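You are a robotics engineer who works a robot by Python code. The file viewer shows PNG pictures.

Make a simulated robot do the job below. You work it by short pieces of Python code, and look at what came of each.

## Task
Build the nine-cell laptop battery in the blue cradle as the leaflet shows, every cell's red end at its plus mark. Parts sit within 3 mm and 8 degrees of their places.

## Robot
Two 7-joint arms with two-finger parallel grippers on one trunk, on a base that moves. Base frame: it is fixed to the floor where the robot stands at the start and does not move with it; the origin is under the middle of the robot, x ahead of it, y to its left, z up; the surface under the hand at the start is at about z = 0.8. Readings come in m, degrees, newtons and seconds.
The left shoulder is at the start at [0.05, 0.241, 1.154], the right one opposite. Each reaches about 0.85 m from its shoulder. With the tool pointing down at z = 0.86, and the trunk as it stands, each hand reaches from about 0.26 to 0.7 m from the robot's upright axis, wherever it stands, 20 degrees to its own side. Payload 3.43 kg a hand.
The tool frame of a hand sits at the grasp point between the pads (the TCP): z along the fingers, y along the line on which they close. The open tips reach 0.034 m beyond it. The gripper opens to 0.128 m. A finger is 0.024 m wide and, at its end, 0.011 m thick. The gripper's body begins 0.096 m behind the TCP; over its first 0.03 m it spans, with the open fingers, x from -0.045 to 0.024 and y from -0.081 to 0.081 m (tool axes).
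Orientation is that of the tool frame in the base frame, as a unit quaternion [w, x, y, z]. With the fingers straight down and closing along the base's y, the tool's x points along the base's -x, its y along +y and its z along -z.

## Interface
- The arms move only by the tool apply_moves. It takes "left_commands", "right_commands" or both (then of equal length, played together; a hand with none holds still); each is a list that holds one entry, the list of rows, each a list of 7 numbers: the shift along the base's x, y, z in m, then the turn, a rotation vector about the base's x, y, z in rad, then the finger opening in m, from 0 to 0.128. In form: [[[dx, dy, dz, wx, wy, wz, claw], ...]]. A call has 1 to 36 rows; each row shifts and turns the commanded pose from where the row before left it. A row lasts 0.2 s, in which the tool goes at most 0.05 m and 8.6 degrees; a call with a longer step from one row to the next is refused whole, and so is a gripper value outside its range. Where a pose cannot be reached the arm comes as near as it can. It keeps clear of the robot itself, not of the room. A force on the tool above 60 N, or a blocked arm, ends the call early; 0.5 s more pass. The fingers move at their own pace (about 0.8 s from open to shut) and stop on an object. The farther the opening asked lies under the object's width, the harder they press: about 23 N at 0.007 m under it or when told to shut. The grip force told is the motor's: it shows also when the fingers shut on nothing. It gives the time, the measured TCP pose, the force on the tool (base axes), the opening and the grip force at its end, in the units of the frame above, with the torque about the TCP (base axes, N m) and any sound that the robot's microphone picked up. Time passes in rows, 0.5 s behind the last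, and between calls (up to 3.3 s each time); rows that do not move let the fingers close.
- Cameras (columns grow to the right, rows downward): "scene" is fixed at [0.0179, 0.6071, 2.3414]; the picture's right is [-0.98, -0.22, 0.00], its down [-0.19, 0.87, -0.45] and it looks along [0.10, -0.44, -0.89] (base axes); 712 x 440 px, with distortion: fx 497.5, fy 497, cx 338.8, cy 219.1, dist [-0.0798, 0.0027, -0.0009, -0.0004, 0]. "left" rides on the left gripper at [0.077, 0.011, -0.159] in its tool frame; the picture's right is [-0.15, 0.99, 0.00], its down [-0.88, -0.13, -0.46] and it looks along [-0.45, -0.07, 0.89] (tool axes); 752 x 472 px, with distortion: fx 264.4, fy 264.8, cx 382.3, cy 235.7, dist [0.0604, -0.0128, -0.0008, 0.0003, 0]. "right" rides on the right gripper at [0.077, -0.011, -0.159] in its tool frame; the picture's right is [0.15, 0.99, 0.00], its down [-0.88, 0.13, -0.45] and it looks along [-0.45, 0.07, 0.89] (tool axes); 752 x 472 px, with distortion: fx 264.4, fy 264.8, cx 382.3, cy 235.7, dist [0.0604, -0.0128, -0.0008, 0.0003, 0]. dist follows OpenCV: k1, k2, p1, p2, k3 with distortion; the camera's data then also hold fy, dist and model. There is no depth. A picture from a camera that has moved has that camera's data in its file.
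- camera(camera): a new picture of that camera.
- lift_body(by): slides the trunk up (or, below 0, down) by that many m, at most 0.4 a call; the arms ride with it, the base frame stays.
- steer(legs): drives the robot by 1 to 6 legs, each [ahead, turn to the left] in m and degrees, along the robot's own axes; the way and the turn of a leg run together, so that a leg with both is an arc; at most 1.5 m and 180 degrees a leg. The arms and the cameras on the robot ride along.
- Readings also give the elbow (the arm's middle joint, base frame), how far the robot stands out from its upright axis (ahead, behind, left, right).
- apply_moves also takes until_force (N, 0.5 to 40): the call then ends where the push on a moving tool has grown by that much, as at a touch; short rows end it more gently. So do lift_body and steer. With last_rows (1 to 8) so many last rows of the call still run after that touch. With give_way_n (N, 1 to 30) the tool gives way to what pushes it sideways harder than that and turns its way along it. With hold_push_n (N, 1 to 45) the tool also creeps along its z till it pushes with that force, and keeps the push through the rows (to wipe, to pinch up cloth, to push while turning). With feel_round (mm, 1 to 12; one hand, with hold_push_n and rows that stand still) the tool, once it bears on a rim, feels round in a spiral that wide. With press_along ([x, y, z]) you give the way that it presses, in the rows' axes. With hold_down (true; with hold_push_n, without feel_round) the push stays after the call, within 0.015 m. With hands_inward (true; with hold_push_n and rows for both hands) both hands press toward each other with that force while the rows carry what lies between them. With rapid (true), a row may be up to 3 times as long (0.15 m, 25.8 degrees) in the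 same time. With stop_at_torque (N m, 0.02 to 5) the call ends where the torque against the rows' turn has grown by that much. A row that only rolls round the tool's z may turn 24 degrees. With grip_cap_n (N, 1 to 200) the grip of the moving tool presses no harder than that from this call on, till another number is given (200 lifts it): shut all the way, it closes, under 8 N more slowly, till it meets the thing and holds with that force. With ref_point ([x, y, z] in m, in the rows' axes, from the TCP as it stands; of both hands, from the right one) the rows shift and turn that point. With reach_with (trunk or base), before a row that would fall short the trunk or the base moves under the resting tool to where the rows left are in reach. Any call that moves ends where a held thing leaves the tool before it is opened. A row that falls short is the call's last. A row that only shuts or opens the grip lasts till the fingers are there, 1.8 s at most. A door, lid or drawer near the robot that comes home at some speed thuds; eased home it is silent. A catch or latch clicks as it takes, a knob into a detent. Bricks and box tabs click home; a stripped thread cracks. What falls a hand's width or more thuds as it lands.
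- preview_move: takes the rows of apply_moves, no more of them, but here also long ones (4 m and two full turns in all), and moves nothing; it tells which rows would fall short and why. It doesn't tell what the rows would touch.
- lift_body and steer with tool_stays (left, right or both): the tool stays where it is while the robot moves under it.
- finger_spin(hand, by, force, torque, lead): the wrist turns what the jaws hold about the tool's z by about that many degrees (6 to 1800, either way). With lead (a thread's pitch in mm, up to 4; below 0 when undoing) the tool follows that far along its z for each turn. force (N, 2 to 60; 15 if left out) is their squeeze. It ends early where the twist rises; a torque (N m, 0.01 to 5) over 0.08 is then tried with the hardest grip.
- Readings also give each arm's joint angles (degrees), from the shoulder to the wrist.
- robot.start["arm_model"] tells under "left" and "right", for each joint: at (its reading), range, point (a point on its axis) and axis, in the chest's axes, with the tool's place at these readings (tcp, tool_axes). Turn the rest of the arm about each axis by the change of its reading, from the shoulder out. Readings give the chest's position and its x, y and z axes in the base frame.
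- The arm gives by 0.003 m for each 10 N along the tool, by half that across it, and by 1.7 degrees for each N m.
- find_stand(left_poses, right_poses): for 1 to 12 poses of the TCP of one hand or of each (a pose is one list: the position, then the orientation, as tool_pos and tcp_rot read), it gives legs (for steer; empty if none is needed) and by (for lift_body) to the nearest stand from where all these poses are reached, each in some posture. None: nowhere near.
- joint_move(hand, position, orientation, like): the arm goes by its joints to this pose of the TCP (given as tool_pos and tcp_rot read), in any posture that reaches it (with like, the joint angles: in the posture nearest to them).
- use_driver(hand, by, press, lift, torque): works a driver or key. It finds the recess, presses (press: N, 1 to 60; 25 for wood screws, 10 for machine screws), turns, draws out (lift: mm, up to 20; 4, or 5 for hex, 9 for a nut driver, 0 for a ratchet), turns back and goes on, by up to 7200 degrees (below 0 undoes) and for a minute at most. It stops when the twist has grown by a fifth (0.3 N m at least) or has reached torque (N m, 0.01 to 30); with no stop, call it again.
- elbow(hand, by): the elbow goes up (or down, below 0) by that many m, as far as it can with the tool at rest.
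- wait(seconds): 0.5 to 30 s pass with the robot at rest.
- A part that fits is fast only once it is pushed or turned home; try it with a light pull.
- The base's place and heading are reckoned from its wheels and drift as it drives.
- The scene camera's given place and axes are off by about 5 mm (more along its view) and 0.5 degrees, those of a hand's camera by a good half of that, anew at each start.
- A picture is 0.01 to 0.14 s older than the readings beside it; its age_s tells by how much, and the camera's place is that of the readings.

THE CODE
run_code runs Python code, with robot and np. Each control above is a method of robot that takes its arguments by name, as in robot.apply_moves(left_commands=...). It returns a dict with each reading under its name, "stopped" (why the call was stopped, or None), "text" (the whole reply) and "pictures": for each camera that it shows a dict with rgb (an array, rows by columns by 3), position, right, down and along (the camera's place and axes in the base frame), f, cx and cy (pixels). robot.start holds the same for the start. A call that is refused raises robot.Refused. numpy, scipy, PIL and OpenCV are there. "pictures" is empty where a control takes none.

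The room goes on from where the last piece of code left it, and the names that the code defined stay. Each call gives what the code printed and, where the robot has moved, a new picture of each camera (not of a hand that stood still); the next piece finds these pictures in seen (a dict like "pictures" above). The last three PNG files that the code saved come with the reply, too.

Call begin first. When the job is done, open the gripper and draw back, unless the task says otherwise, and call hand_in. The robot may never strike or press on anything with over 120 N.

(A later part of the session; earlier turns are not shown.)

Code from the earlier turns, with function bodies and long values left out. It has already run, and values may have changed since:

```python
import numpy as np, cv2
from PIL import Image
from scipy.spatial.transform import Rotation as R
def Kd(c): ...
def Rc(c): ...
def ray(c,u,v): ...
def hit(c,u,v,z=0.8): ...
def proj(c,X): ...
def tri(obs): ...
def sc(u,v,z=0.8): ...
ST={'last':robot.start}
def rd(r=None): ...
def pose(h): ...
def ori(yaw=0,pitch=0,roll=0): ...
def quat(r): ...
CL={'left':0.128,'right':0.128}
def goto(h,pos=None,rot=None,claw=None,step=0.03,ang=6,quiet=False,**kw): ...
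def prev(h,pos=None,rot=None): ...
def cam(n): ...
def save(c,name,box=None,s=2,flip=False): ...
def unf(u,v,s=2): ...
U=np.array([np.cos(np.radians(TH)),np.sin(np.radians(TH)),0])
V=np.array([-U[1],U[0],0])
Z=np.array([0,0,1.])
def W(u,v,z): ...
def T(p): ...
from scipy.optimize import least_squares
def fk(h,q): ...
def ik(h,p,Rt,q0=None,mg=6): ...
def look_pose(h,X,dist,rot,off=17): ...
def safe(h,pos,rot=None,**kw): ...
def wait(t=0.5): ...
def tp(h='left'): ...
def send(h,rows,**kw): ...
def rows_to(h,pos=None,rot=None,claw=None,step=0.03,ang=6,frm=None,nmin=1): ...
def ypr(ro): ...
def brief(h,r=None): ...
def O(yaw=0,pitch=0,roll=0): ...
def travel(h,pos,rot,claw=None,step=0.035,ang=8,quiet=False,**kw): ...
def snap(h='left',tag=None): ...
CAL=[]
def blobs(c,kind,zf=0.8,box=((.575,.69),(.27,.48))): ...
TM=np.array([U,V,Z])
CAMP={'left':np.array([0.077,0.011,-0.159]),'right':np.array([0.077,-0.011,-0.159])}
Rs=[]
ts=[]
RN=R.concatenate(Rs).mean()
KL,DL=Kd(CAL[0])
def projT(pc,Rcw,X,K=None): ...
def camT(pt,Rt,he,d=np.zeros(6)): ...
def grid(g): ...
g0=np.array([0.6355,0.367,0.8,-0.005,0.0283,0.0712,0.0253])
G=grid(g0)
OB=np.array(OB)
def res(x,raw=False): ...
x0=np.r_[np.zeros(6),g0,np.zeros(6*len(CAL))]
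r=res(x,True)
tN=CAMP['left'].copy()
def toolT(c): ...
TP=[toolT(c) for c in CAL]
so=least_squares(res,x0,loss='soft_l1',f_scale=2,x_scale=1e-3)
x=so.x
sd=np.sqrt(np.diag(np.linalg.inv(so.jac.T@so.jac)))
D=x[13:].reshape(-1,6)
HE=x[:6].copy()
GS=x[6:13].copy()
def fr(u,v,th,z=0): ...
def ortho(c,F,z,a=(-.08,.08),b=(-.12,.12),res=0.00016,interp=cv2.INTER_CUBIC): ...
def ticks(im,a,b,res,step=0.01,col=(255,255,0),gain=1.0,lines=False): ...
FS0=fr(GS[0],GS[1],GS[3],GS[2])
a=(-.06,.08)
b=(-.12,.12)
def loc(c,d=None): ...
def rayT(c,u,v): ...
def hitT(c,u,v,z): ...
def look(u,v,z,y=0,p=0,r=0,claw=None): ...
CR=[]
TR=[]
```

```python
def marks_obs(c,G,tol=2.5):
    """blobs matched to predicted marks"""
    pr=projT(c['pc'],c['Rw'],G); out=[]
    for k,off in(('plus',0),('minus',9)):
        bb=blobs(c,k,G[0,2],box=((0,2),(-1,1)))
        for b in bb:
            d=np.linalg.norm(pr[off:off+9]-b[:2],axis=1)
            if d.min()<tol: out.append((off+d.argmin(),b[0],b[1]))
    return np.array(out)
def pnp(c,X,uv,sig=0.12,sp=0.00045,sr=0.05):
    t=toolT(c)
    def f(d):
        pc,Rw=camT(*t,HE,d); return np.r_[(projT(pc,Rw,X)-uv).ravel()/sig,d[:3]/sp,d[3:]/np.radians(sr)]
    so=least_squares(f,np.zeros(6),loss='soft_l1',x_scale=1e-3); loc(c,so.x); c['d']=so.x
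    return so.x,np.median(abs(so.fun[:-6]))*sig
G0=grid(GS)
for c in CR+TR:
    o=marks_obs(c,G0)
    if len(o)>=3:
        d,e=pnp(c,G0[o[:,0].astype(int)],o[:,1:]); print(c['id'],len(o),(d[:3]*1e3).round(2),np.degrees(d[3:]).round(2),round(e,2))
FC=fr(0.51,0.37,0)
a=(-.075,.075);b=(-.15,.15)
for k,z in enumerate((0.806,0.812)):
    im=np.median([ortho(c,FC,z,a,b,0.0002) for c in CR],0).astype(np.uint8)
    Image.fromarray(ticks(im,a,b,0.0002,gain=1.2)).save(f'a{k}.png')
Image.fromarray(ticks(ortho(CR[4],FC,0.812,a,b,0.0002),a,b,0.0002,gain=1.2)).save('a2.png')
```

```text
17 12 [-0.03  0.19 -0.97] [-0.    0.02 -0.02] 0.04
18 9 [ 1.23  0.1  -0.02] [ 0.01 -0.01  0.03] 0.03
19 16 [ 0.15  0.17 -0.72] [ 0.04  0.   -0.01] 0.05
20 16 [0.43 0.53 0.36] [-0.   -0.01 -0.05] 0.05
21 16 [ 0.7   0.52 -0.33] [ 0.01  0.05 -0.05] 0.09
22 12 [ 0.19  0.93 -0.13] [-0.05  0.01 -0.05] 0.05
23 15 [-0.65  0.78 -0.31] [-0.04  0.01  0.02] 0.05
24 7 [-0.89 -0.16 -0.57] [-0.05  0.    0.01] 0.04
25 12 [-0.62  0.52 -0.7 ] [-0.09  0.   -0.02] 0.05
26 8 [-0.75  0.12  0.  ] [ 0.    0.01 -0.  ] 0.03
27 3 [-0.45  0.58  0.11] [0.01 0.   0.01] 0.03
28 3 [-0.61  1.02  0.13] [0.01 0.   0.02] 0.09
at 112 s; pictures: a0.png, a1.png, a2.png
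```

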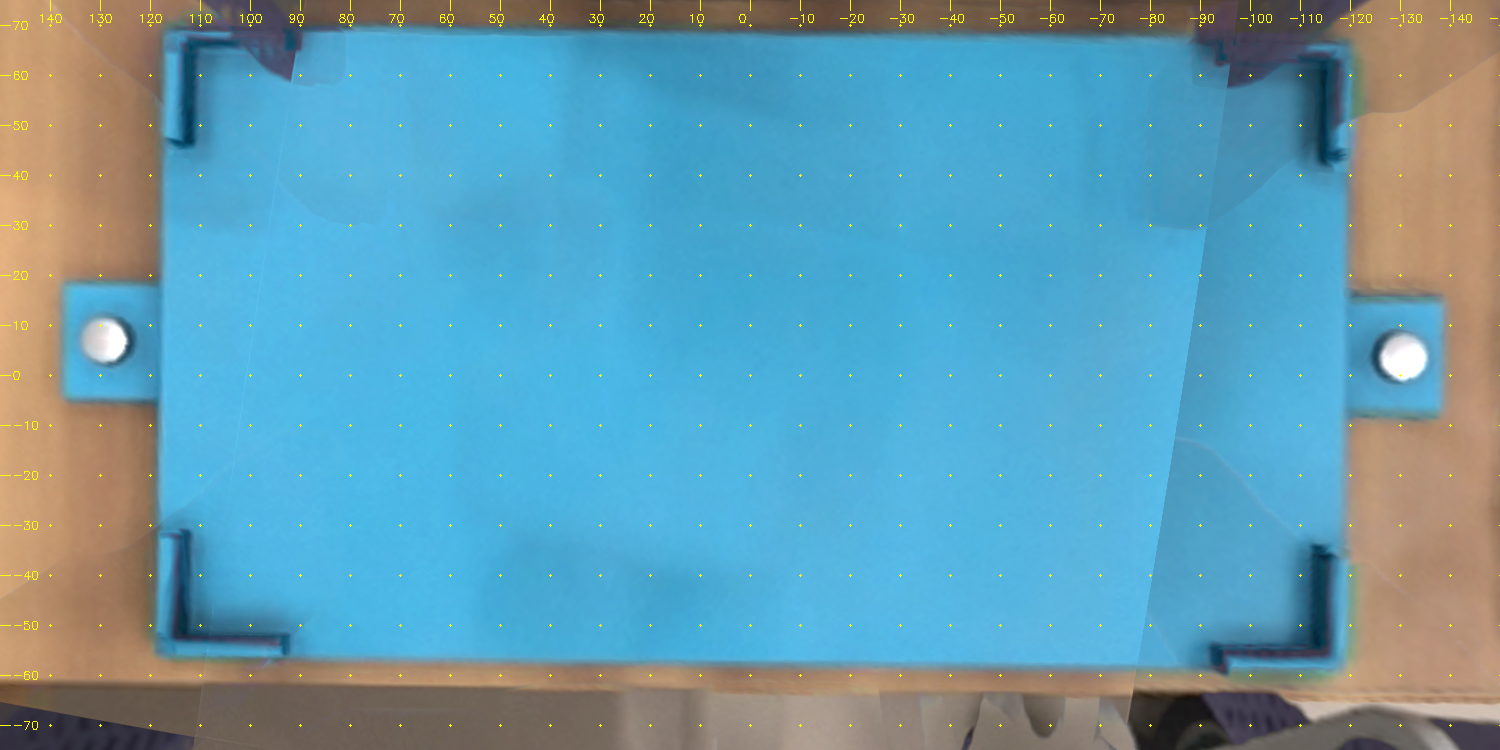

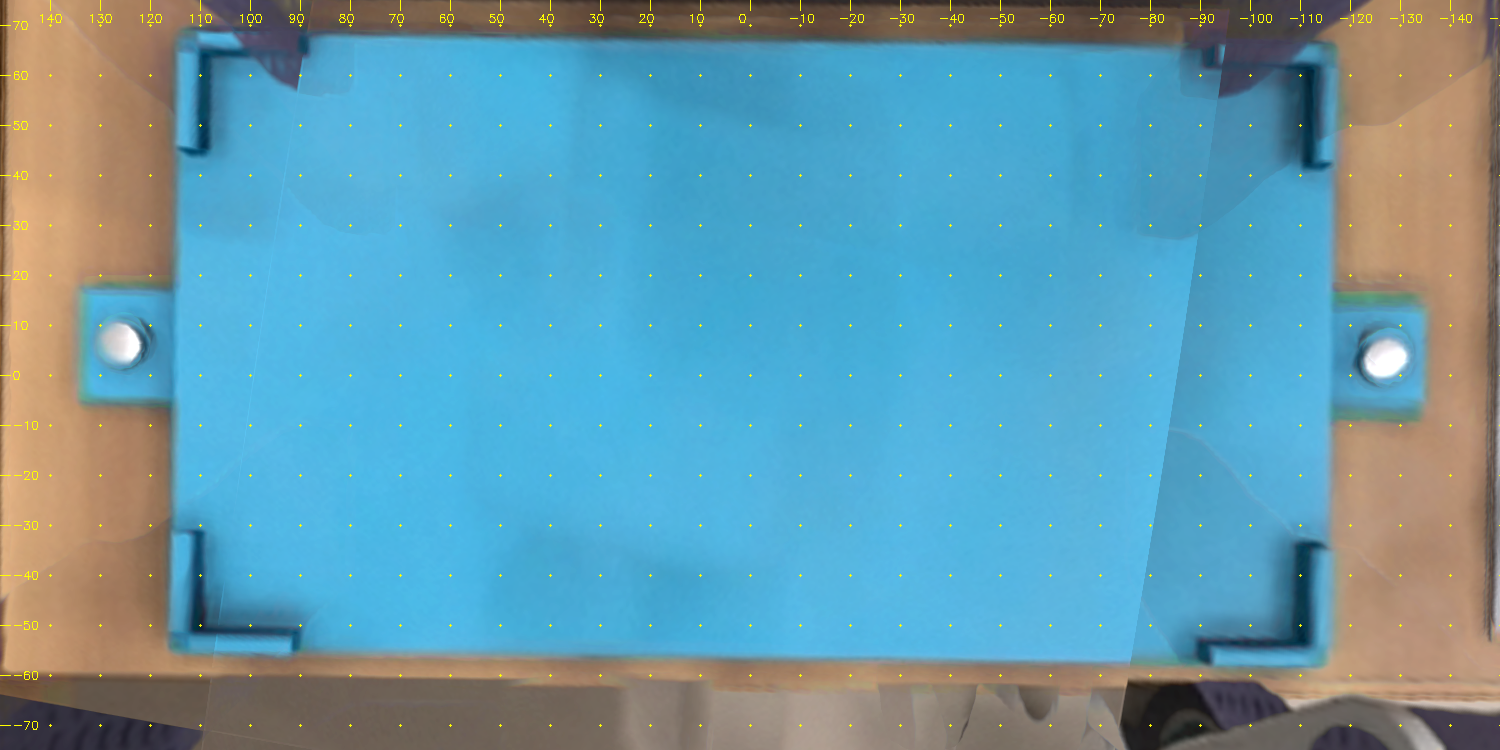

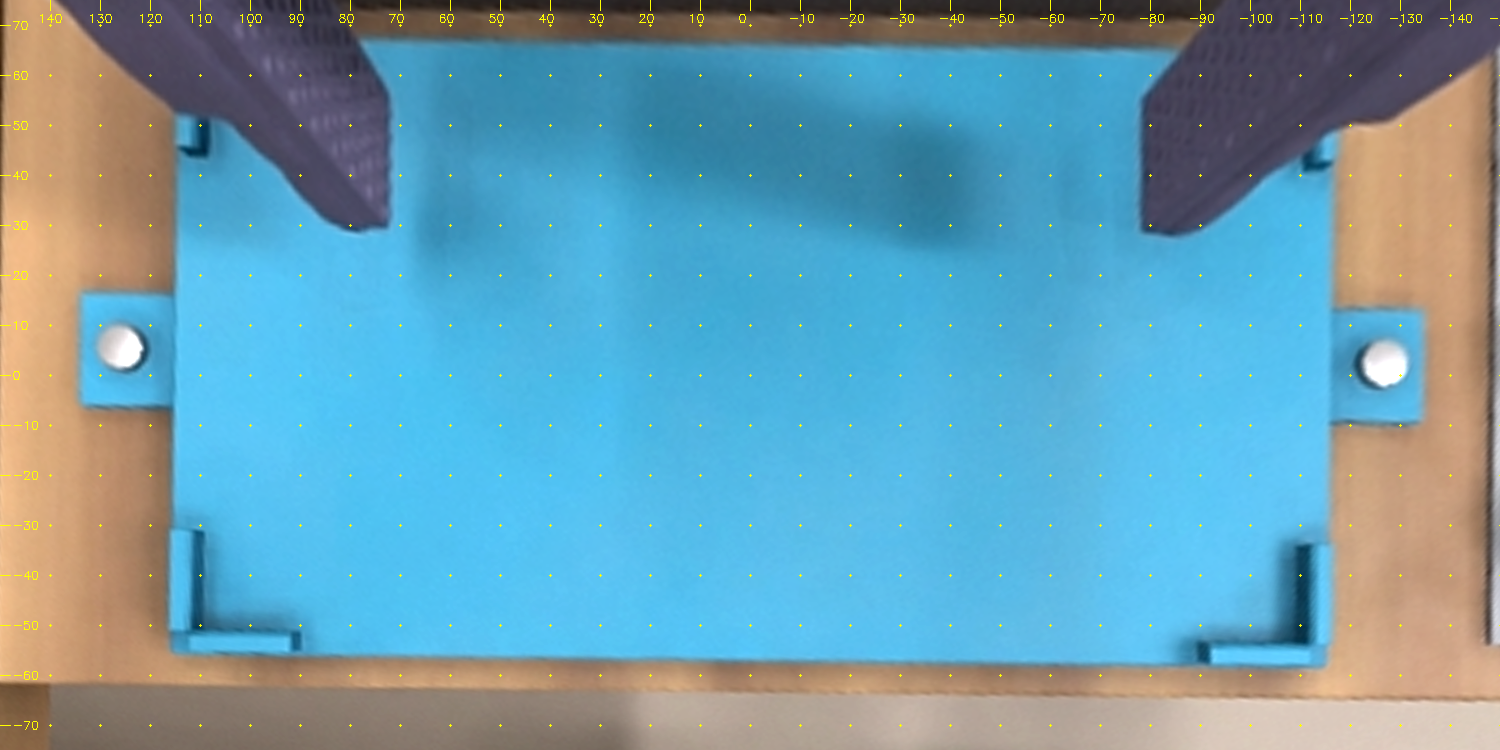

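```python
from scipy.ndimage import map_coordinates, gaussian_filter
def grip_mask(c):
    if 'mask' in c: return c['mask']
    m=np.zeros((472,752),np.uint8)
    cv2.fillPoly(m,[np.array([[0,472],[0,440],[100,395],[150,325],[640,272],[752,400],[752,472]])],1)
    pc=tN+HE[:3]; Rw=R.from_rotvec(HE[3:]).as_matrix()@RN.as_matrix(); w=c['w']/2
    for s_ in(-1,1):
        pts=[[x_,s_*(w+y_),z_] for x_ in(-.0135,.0135) for y_,z_ in((-.001,.0355),(.012,.0355),(.022,-0.02),(.024,-0.09),(-.001,-.09))]
        p=projT(pc,Rw,np.array(pts)); cv2.fillConvexPoly(m,cv2.convexHull(np.round(p).astype(np.int32)),1)
    c['mask']=cv2.dilate(m,np.ones((3,3))); return c['mask']
def box_edges(B,top_only=False):
    a0,a1,b0,b1,z0,z1=B; E=[]
    for z in((z1,) if top_only else (z0,z1)):
        E+=[((a0,b0,z),(a1,b0,z)),((a0,b1,z),(a1,b1,z)),((a0,b0,z),(a0,b1,z)),((a1,b0,z),(a1,b1,z))]
    if not top_only: E+=[((a,b,z0),(a,b,z1)) for a in(a0,a1) for b in(b0,b1)]
    return E
def circ(a,b,z,r,n=16):
    t=np.linspace(0,2*np.pi,n+1); P_=np.c_[a+r*np.cos(t),b+r*np.sin(t),np.full(n+1,z)]
    return [(tuple(P_[i]),tuple(P_[i+1])) for i in range(n)]
def occluded(Xo,co,boxes):
    occ=np.zeros(len(Xo),bool); d=co-Xo; d/=np.linalg.norm(d,axis=1)[:,None]; d[abs(d)<1e-9]=1e-9
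    for B in boxes:
        lo=np.array(B[0::2])+2e-5;hi=np.array(B[1::2])-2e-5
        t1=(lo-Xo)/d;t2=(hi-Xo)/d
        tn=np.minimum(t1,t2).max(1);tf=np.maximum(t1,t2).min(1)
        occ|=(tf>np.maximum(tn,0)+1e-5)
    return occ
def samples(c,F,E,boxes,ds=0.0015,margin=0.0008,usemask=True):
    E=np.array(E,float); idx=[];ts=[]
    for i,(p,q) in enumerate(E):
        L=np.linalg.norm(q-p); mg=margin if L>0.004 else L/2
        n=max(1,int((L-2*mg)/ds)); t=(mg+(np.arange(n)+.5)/n*(L-2*mg))/L
        idx+=[i]*n;ts+=list(t)
    idx=np.array(idx);ts=np.array(ts)
    Xo=E[idx,0]+(E[idx,1]-E[idx,0])*ts[:,None]
    co=(c['pc']-F[0])@F[1]; ok=~occluded(Xo,co,boxes)
    X=Xo@F[1].T+F[0]; Yc=(X-c['pc'])@c['Rw']; ok&=(Yc[:,2]>0.05)&(np.hypot(Yc[:,0],Yc[:,1])<1.7*Yc[:,2])
    p=projT(c['pc'],c['Rw'],X)
    dd=E[idx,1]-E[idx,0]; dd/=np.linalg.norm(dd,axis=1)[:,None]
    tg=projT(c['pc'],c['Rw'],X+dd@F[1].T*1e-3)-p; ln=np.linalg.norm(tg,axis=1); ok&=ln>0.25; tg/=np.maximum(ln,1e-9)[:,None]
    ok&=(p[:,0]>4)&(p[:,0]<747)&(p[:,1]>4)&(p[:,1]<467)
    if usemask:
        pi=np.clip(np.round(p).astype(int),0,[751,471]); ok&=grip_mask(c)[pi[:,1],pi[:,0]]==0
    return idx[ok],ts[ok],p[ok],np.c_[-tg[ok,1],tg[ok,0]]
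def search(c,p,nr,rad,thr=5,chan=None):
    if 'f32' not in c: c['f32']=c['rgb'].astype(np.float32)
    s_=np.arange(-rad-0.5,rad+0.51,0.1); tg=np.c_[nr[:,1],-nr[:,0]]
    im=c['f32'] if chan is None else chan(c['f32'])[...,None]
    if 'spl' not in c or chan is not None:
        from scipy.ndimage import spline_filter
        spl=[spline_filter(im[...,k],3) for k in range(im.shape[2])]
        if chan is None: c['spl']=spl
    else: spl=c['spl']
    prof=0
    for o in(-0.7,0,0.7):
        Q=p[:,None]+nr[:,None]*s_[None,:,None]+tg[:,None]*o
        prof=prof+np.stack([map_coordinates(k,[Q[...,1],Q[...,0]],order=3,prefilter=False,mode='nearest') for k in spl],-1)/3
    g=np.sqrt(((prof[:,10:]-prof[:,:-10])**2).mean(-1)); s2=s_[5:-5]
    j=(g*np.exp(-0.5*(s2/(rad*0.9))**2)).argmax(1)
    for _ in range(6):
        ar=np.arange(len(j)); l=g[ar,np.maximum(j-1,0)];r_=g[ar,np.minimum(j+1,len(s2)-1)];m=g[ar,j]
        j=np.where((r_>m)&(r_>=l),j+1,np.where(l>m,j-1,j))
    gm=g[np.arange(len(j)),j]; ok=(j>0)&(j<len(s2)-1)&(gm>thr)
    return s2[j],gm,ok
def efit(model,x0,views,rads=(2.5,1.5,1.0),prior=None,thr=5,free=None,sep=1.6,verbose=True,chan=None,usemask=True,ds=0.0015):
    x=np.array(x0,float); x0=x.copy(); free=np.arange(len(x)) if free is None else np.array(free)
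    from scipy.spatial import cKDTree
    for rad in rads:
        F,E,Bx=model(x); M=[]
        for c in views:
            idx,ts,p,nr=samples(c,F,E,Bx,usemask=usemask,ds=ds)
            if len(idx)==0: continue
            s_,gm,ok=search(c,p,nr,rad,thr,chan)
            if sep:
                for i,j in cKDTree(p).query_pairs(sep+0.5):
                    dn=abs((p[i]-p[j])@nr[i])
                    if idx[i]!=idx[j] and abs(nr[i]@nr[j])>0.97 and 0.25<dn<sep: ok[i]=ok[j]=False
            M.append((c,idx[ok],ts[ok],(p+nr*s_[:,None])[ok],nr[ok],np.clip(gm[ok]/20,0.3,1)))
        def f(y):
            xx=x.copy();xx[free]=y;F,E,_=model(xx);E=np.array(E,float);r=[]
            for c,idx,ts,q,nr,w in M:
                X=(E[idx,0]+(E[idx,1]-E[idx,0])*ts[:,None])@F[1].T+F[0]
                r.append(((projT(c['pc'],c['Rw'],X)-q)*nr).sum(1)*w/0.25)
            r.append((y-x0[free])/(np.array(prior)[free] if prior is not None else 0.01))
            return np.concatenate(r)
        so=least_squares(f,x[free],loss='cauchy',x_scale=1e-3,max_nfev=25); x[free]=so.x
    n=len(so.fun)-len(free); sd=np.zeros(len(x)); sd[free]=np.sqrt(np.diag(np.linalg.pinv(so.jac.T@so.jac)))
    if verbose: print('n',n,'med px',round(np.median(abs(so.fun[:n]))*0.25,3))
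    return x,sd
def overlay(c,mods,name,box=None,s=4,gain=1.3,flip=True,pad=15,usemask=True):
    ps=[samples(c,*m,ds=0.001,margin=0,usemask=usemask)[2] for m in mods]; p=np.vstack(ps)
    if box is None: box=(max(0,int(p[:,0].min())-pad),max(0,int(p[:,1].min())-pad),min(752,int(p[:,0].max())+pad),min(472,int(p[:,1].max())+pad))
    s=min(s,1500/(box[2]-box[0]),1200/(box[3]-box[1]))
    im=c['rgb'][box[1]:box[3],box[0]:box[2]]; im=cv2.resize(np.clip(im*float(gain),0,255).astype(np.uint8),None,fx=s,fy=s,interpolation=cv2.INTER_CUBIC)
    for k,pp in enumerate(ps):
        for q in pp:
            cv2.circle(im,tuple(np.round(((q-box[:2]+0.5)*s-0.5)*16).astype(int).tolist()),12,[(255,255,0),(255,0,255),(0,255,255)][k%3],-1,cv2.LINE_AA,4)
    if flip: im=im[::-1,::-1]
    if name: Image.fromarray(im).save(name)
    return im
# shell: dims in its own frame (origin: middle of marks, z=0 at the marks)
SN=['a0','a1','hb','t','hw','zb','hk','bi','bo','ai','ao','la0','la1','lb0','lb1','lz','ra']
SD0=np.array([-48,66,110,2,10,-3,8,17.2,33.1,9.4,18.5,50,60,-39,89,5,3])*1e-3
def shell_geo(d,pb=None):
    a0,a1,hb,t,hw,zb,hk,bi,bo,ai,ao,la0,la1,lb0,lb1,lz,ra=d; pb=GS[5]; pa=GS[4]
    Bx=[(a0,a1,-hb,hb,zb,0),(a0,a0+t,-hb,hb,0,hw),(a1-t,a1,-hb,hb,0,hw),(a0,a1,-hb,-hb+t,0,hw),(a0,a1,hb-t,hb,0,hw)]
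    E=box_edges((a0,a1,-hb,hb,zb,hw))+box_edges((a0+t,a1-t,-hb+t,hb-t,0,hw),True)
    for j in(-1,0,1):
        for s_ in(-1,1):
            b0,b1=sorted((j*pb+s_*bi,j*pb+s_*bo))
            for (p,q) in((ai,ao),(-ao,-ai),(-ao-pa,-ai-pa),(ai+pa,ai+pa+ra)):
                B=(p,q,b0,b1,0,hk);Bx.append(B);E+=box_edges(B,True)
    B=(la0,la1,lb0,lb1,0,lz);Bx.append(B);E+=box_edges(B,True)
    return E,Bx
xs,sd=efit(lambda x:(FS0,*shell_geo(x)),SD0,CAL+CR+TR[:4],rads=(2,1.5,1,1),ds=0.003)
for n,a_,b_ in zip(SN,xs,sd): print(n,round(a_*1e3,2),round(b_*1e3,2),end=' | ')
SD=xs
overlay(CR[4],[(FS0,*shell_geo(SD))],'a0.png',s=6);overlay(CAL[5],[(FS0,*shell_geo(SD))],'a1.png',s=6)
def cradle_geo(x):
    u,v,th,ha,hb,z1,z3,gt,gl,tw,tl,z2,sb,sz,sr=x
    Bx=[(-ha,ha,-hb,hb,0.8,z1)];E=box_edges(Bx[0],True)
    for s_ in(-1,1):
        b0,b1=sorted((s_*hb,s_*tl));B=(-tw,tw,b0,b1,0.8,z2);Bx.append(B);E+=box_edges(B,True)
        E+=circ(0,s_*sb,sz,sr)
    return fr(u,v,th),E,Bx
xc=np.array([0.515,0.3692,-0.0115,0.063,0.118,0.806,0.812,0.003,0.02,0.012,0.138,0.803,0.130,0.805,0.005])
xc,sd=efit(cradle_geo,xc,CR+CAL[2:],rads=(2.5,1.5,1,1),ds=0.003);print();print(xc.round(5),(sd*1e3).round(2))
overlay(CR[3],[cradle_geo(xc)],'a2.png',s=6,gain=1)
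```

```text
n 12924 med px 0.1
a0 -48.11 0.01 | a1 65.97 0.01 | hb 109.84 0.01 | t 2.11 0.01 | hw 11.55 0.02 | zb -2.16 0.05 | hk 8.74 0.02 | bi 16.86 0.01 | bo 32.98 0.01 | ai 9.65 0.01 | ao 18.19 0.01 | la0 49.89 0.02 | la1 59.55 0.02 | lb0 -39.7 0.05 | lb1 89.35 0.07 | lz 7.72 0.04 | ra 2.6 0.02 | n 2866 med px 0.101

[ 0.51534  0.36932 -0.01258  0.06243  0.11735  0.80868  0.812    0.003    0.02     0.01155  0.1392   0.80389  0.12971  0.80644  0.00439] [ 0.01  0.01  0.1   0.01  0.02  0.03 10.   10.   10.    0.03  0.06  0.08  0.06  0.09  0.02]
at 112 s; pictures: a0.png, a1.png, a2.png
```

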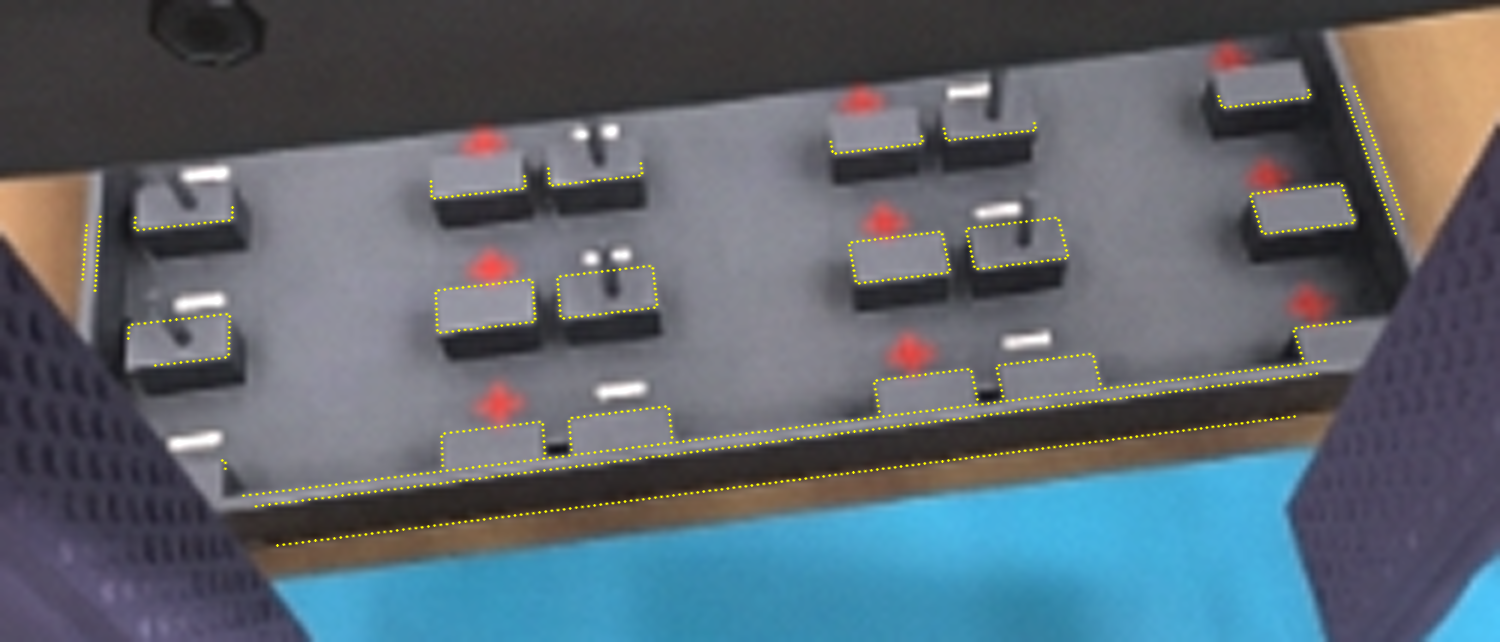

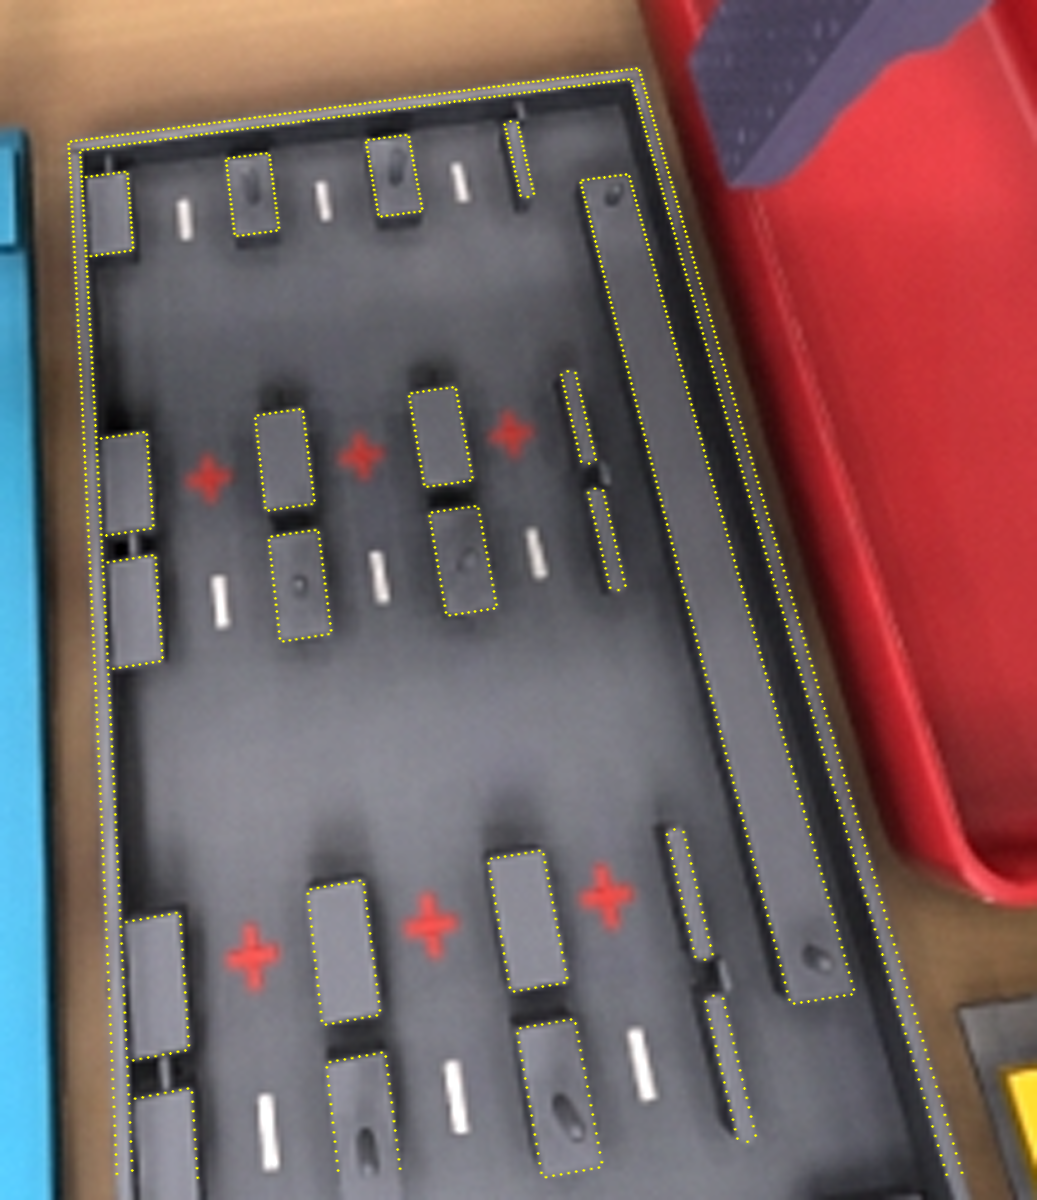

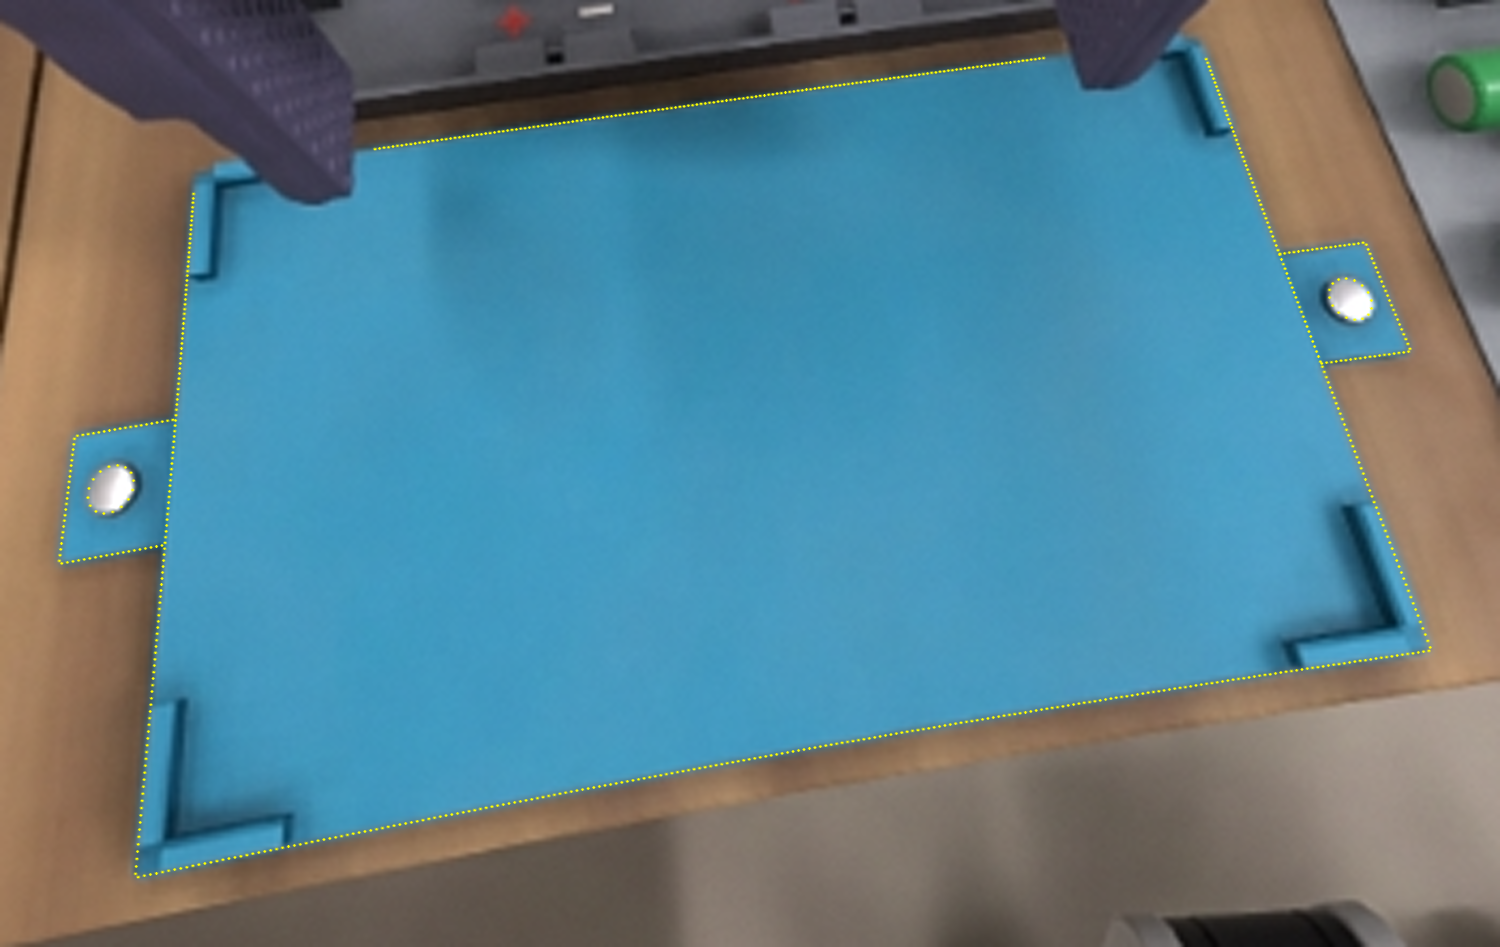

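```python
XC=xc.copy()
def guide_geo(g):
    ia,ib,gt,la,lb,z3=g; z1=XC[5]; Bx=[];E=[]
    for s1 in(-1,1):
        for s2 in(-1,1):
            for (p,q,r_,t_) in((ia,ia+gt,ib-lb,ib),(ia-la,ia,ib,ib+gt)):
                B=(*sorted((s1*p,s1*q)),*sorted((s2*r_,s2*t_)),z1,z3);Bx.append(B);E+=box_edges(B,True)
    return fr(*XC[:3]),E,Bx
xg,sd=efit(guide_geo,[0.058,0.111,0.003,0.02,0.02,0.8135],CR+CAL[2:],rads=(2,1.5,1,1));print(xg.round(5),(sd*1e3).round(2))
overlay(CR[3],[guide_geo(xg)],'a0.png',s=6,gain=1)
# finger profile
c=dict(CR[3]); c['pc']=tN+HE[:3]; c['Rw']=R.from_rotvec(HE[3:]).as_matrix()@RN.as_matrix()
F=(np.zeros(3),np.array([[0,0,-1],[0,1,0],[1,0,0.]]).T)  # a=-z, b=y, height=x
im=ortho(c,F,0.012,(-.045,.05),(-.1,.1),0.000135)
Image.fromarray(ticks(im,(-.045,.05),(-.1,.1),0.000135,gain=1.5,step=0.005)).save('a1.png')
```

```text
n 1490 med px 0.139
[0.05757 0.1105  0.00426 0.01953 0.01969 0.81474] [0.02 0.03 0.02 0.07 0.05 0.04]
at 112 s; pictures: a0.png, a1.png
```

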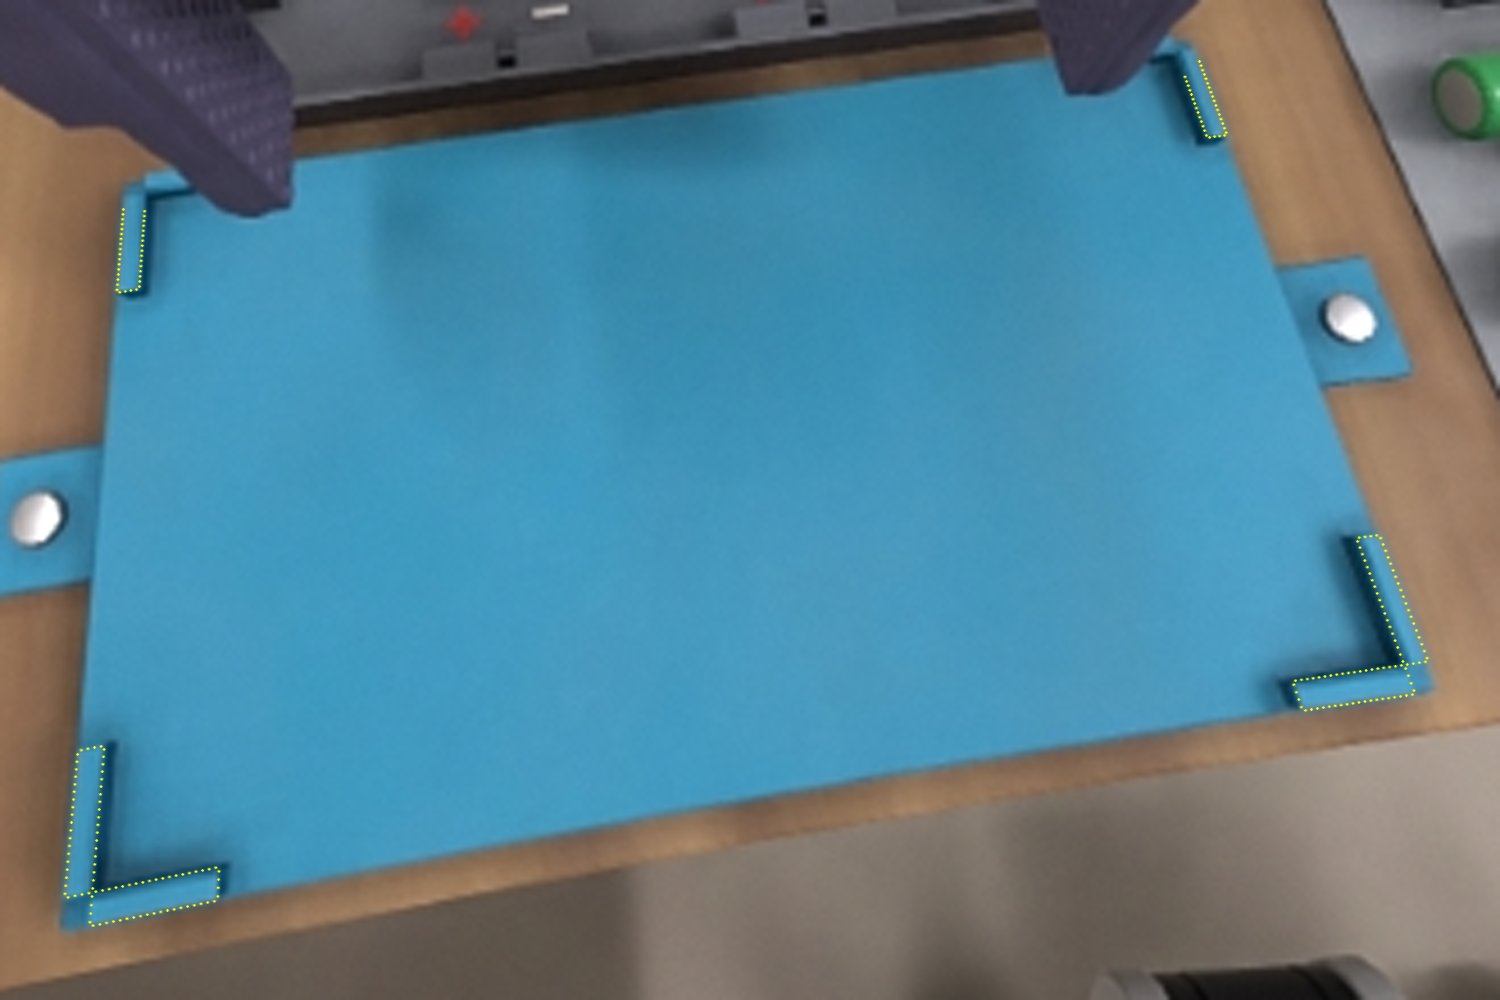

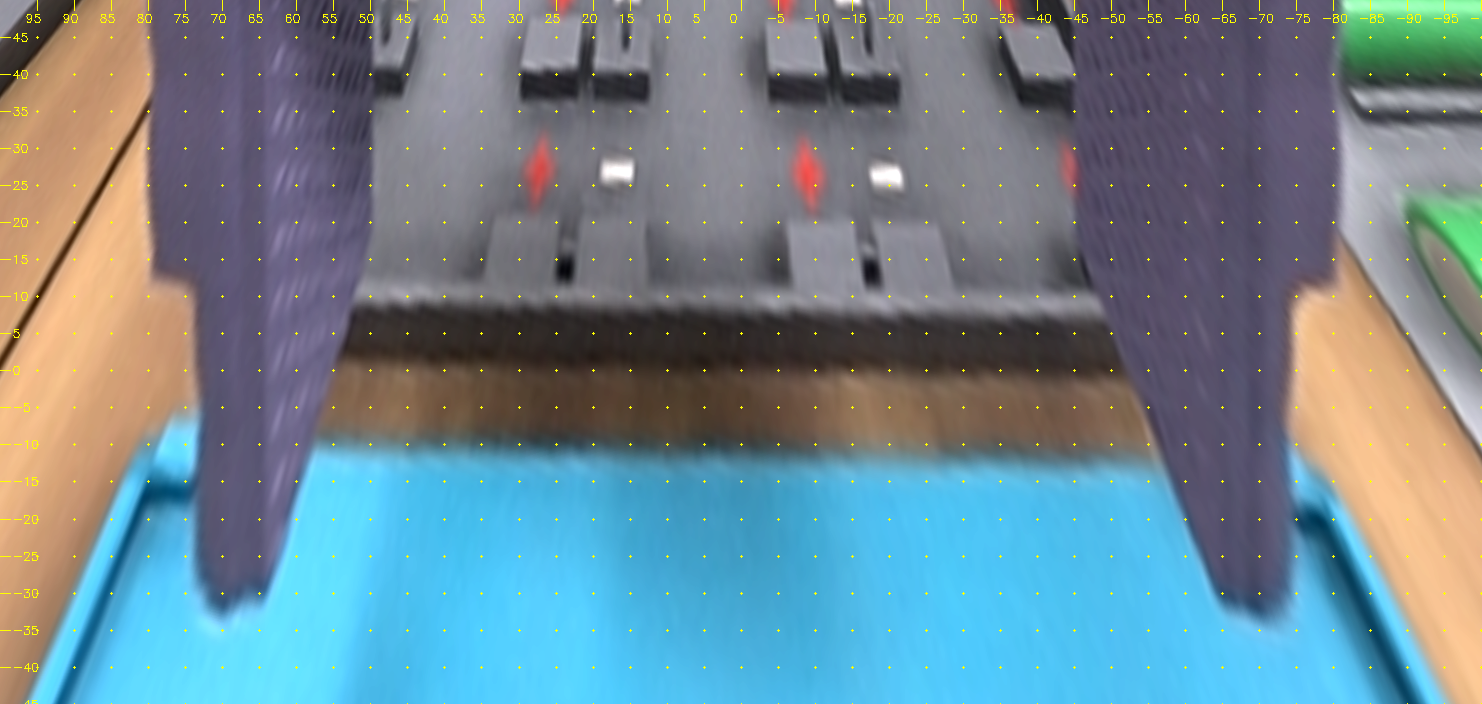

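```python
def cradle_full():
    F,E,B=cradle_geo(XC); _,E2,B2=guide_geo(xg); return F,E+E2,B+B2
def eloc(c,mods,rads=(2,1.2,0.8),thr=6,sp=0.00045,sr=0.05,pts=None,verbose=False,extra_mask=None):
    """refine the camera's pose against fixed edge models"""
    from scipy.spatial import cKDTree
    t=toolT(c); d=c.get('d',np.zeros(6)).copy(); loc(c,d)
    for rad in rads:
        XX=[];QQ=[];NN=[];WW=[]
        for F,E,Bx in mods:
            idx,ts,p,nr=samples(c,F,E,Bx,ds=0.002)
            if not len(idx): continue
            s_,gm,ok=search(c,p,nr,rad,thr)
            for i,j in cKDTree(p).query_pairs(2.1):
                if idx[i]!=idx[j] and abs(nr[i]@nr[j])>0.97 and 0.25<abs((p[i]-p[j])@nr[i])<1.6: ok[i]=ok[j]=False
            if extra_mask is not None:
                pi=np.round(p).astype(int); ok&=extra_mask[pi[:,1],pi[:,0]]==0
            E=np.array(E,float); X=(E[idx,0]+(E[idx,1]-E[idx,0])*ts[:,None])@F[1].T+F[0]
            XX.append(X[ok]);QQ.append((p+nr*s_[:,None])[ok]);NN.append(nr[ok]);WW.append(np.clip(gm[ok]/20,.3,1))
        XX,QQ,NN,WW=map(np.concatenate,(XX,QQ,NN,WW))
        def f(d):
            pc,Rw=camT(*t,HE,d); r=((projT(pc,Rw,XX)-QQ)*NN).sum(1)*WW/0.25
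            r=np.sign(r)*np.sqrt(np.log1p(r*r))*0.4
            if pts is not None: r=np.r_[r,(projT(pc,Rw,pts[0])-pts[1]).ravel()/0.15]
            return np.r_[r,d[:3]/sp,d[3:]/np.radians(sr)]
        so=least_squares(f,d,x_scale=1e-3,max_nfev=20); d=so.x; loc(c,d)
    c['d']=d; c['pt']=t[0]+d[:3]; c['Rt']=R.from_rotvec(d[3:]).as_matrix()@t[1]
    e=np.median(abs(((projT(c['pc'],c['Rw'],XX)-QQ)*NN).sum(1)))
    if verbose: print('loc n',len(XX),'med',round(e,2),'d',(d[:3]*1e3).round(2),np.degrees(d[3:]).round(2),'tcp',(c['pt']*1e3).round(2),'ypr',ypr(R.from_matrix(TM.T@c['Rt'])).round(2))
    return c
def down(dz,f=3,step=0.002,h='left',**kw):
    n=int(np.ceil(abs(dz)/step)); o=send(h,[[0,0,-dz/n,0,0,0,CL[h]]]*n,until_force=f,**kw); brief(h); return o
travel('left',W(.53,.37,.89),O(0),claw=0.06)
c=look(.53,.37,.852); eloc(c,[cradle_full(),(FS0,*shell_geo(SD))],verbose=True)
o=down(0.014,2.5,0.001); print(o['text'])
c=loc(snap()); eloc(c,[cradle_full(),(FS0,*shell_geo(SD))],verbose=True); print(ST['last']['left_mean force'])
travel('left',W(.53,.37,.87),O(0))
save(c,'a0.png',box=(300,150,480,290),s=8,flip=True)
```

```text
l t 115.0 uvz [531.2 371.2 890.8] err [1.2 1.2 0.8] ypr [-0.3  0.1  0.1] F [ 0.3 -0.7 -0.7] w 0.0599 gf 0.0  
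l t 115.9 uvz [530.5 369.7 853.3] err [ 0.5 -0.3  1.3] ypr [-0.1  0.  -0.1] F [-1.1  0.1  0.3] w 0.0599 gf 0.2  
loc n 589 med 0.1 d [ 0.3   0.39 -0.08] [ 0.   -0.03 -0.03] tcp [530.69 371.09 853.36] ypr [-0.12  0.01 -0.06]
l t 119.4 uvz [529.4 371.  841.9] err [0. 0. 0.] ypr [-0.1  0.  -0.1] F [-0.3  0.9  0. ] w 0.0599 gf 0.0 stopped in row 13 (left hand): the force on the tool changed by as much as was asked; the commanded pose now lies on the row's line, as far along as the tool got 
time: 119.4
left_tool_pos: [0.6026, 0.234, 0.8419]
left_tcp_rot: [0.0, 0.121, 0.993, -0.001]
left_wrist_force: [-0.1, 0.9, 0.0]
left_moment: [0.04, -0.02, -0.01]
left_gripper_width: 0.0599
left_finger_force: 0.0
left_joint angles: [64.6, 75.7, -76.5, 120.0, -100.9, 83.4, -130.9]
left_elbow: [0.45, 0.4909, 1.1177]
right_tool_pos: [0.5058, -0.3064, 1.0819]
right_tcp_rot: [-0.001, 0.166, 0.986, -0.002]
right_wrist_force: [-0.1, -0.3, 0.8]
right_moment: [-0.04, -0.01, 0.01]
right_gripper_width: 0.128
right_finger_force: 0.0
right_joint angles: [110.2, 41.8, -87.0, 97.4, -72.6, 104.4, -121.6]
right_elbow: [0.2709, -0.4757, 1.2381]
left joints allow a turn about the tool's z of: [40.0, -300.0]
trunk travel left (down, up): [-0.324, 0.077]
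robot x, y, heading: [0.1418, 0.0275, -18.8]
stands out: [0.495, 0.28, 0.601, 0.496]
chest position: [0.1473, 0.0266, 1.1523]
chest axes: [[0.9469, -0.3216, 0.0], [0.3216, 0.9469, 0.0], [0.0, 0.0, 1.0]]
stopped in row 13 (left hand): the force on the tool changed by as much as was asked; the commanded pose now lies on the row's line, as far along as the tool got
loc n 556 med 0.11 d [0.   0.32 0.16] [ 0.01 -0.   -0.06] tcp [529.82 370.98 842.06] ypr [-0.14  0.06 -0.12]
[0.02, -0.39, 0.47]
l t 120.5 uvz [529.  367.7 873.6] err [-1.  -2.3  3.6] ypr [-0.1  0.1 -0.1] F [0.1 0.3 0.1] w 0.0599 gf 0.1
at 121 s; pictures: scene, left, a0.png
```

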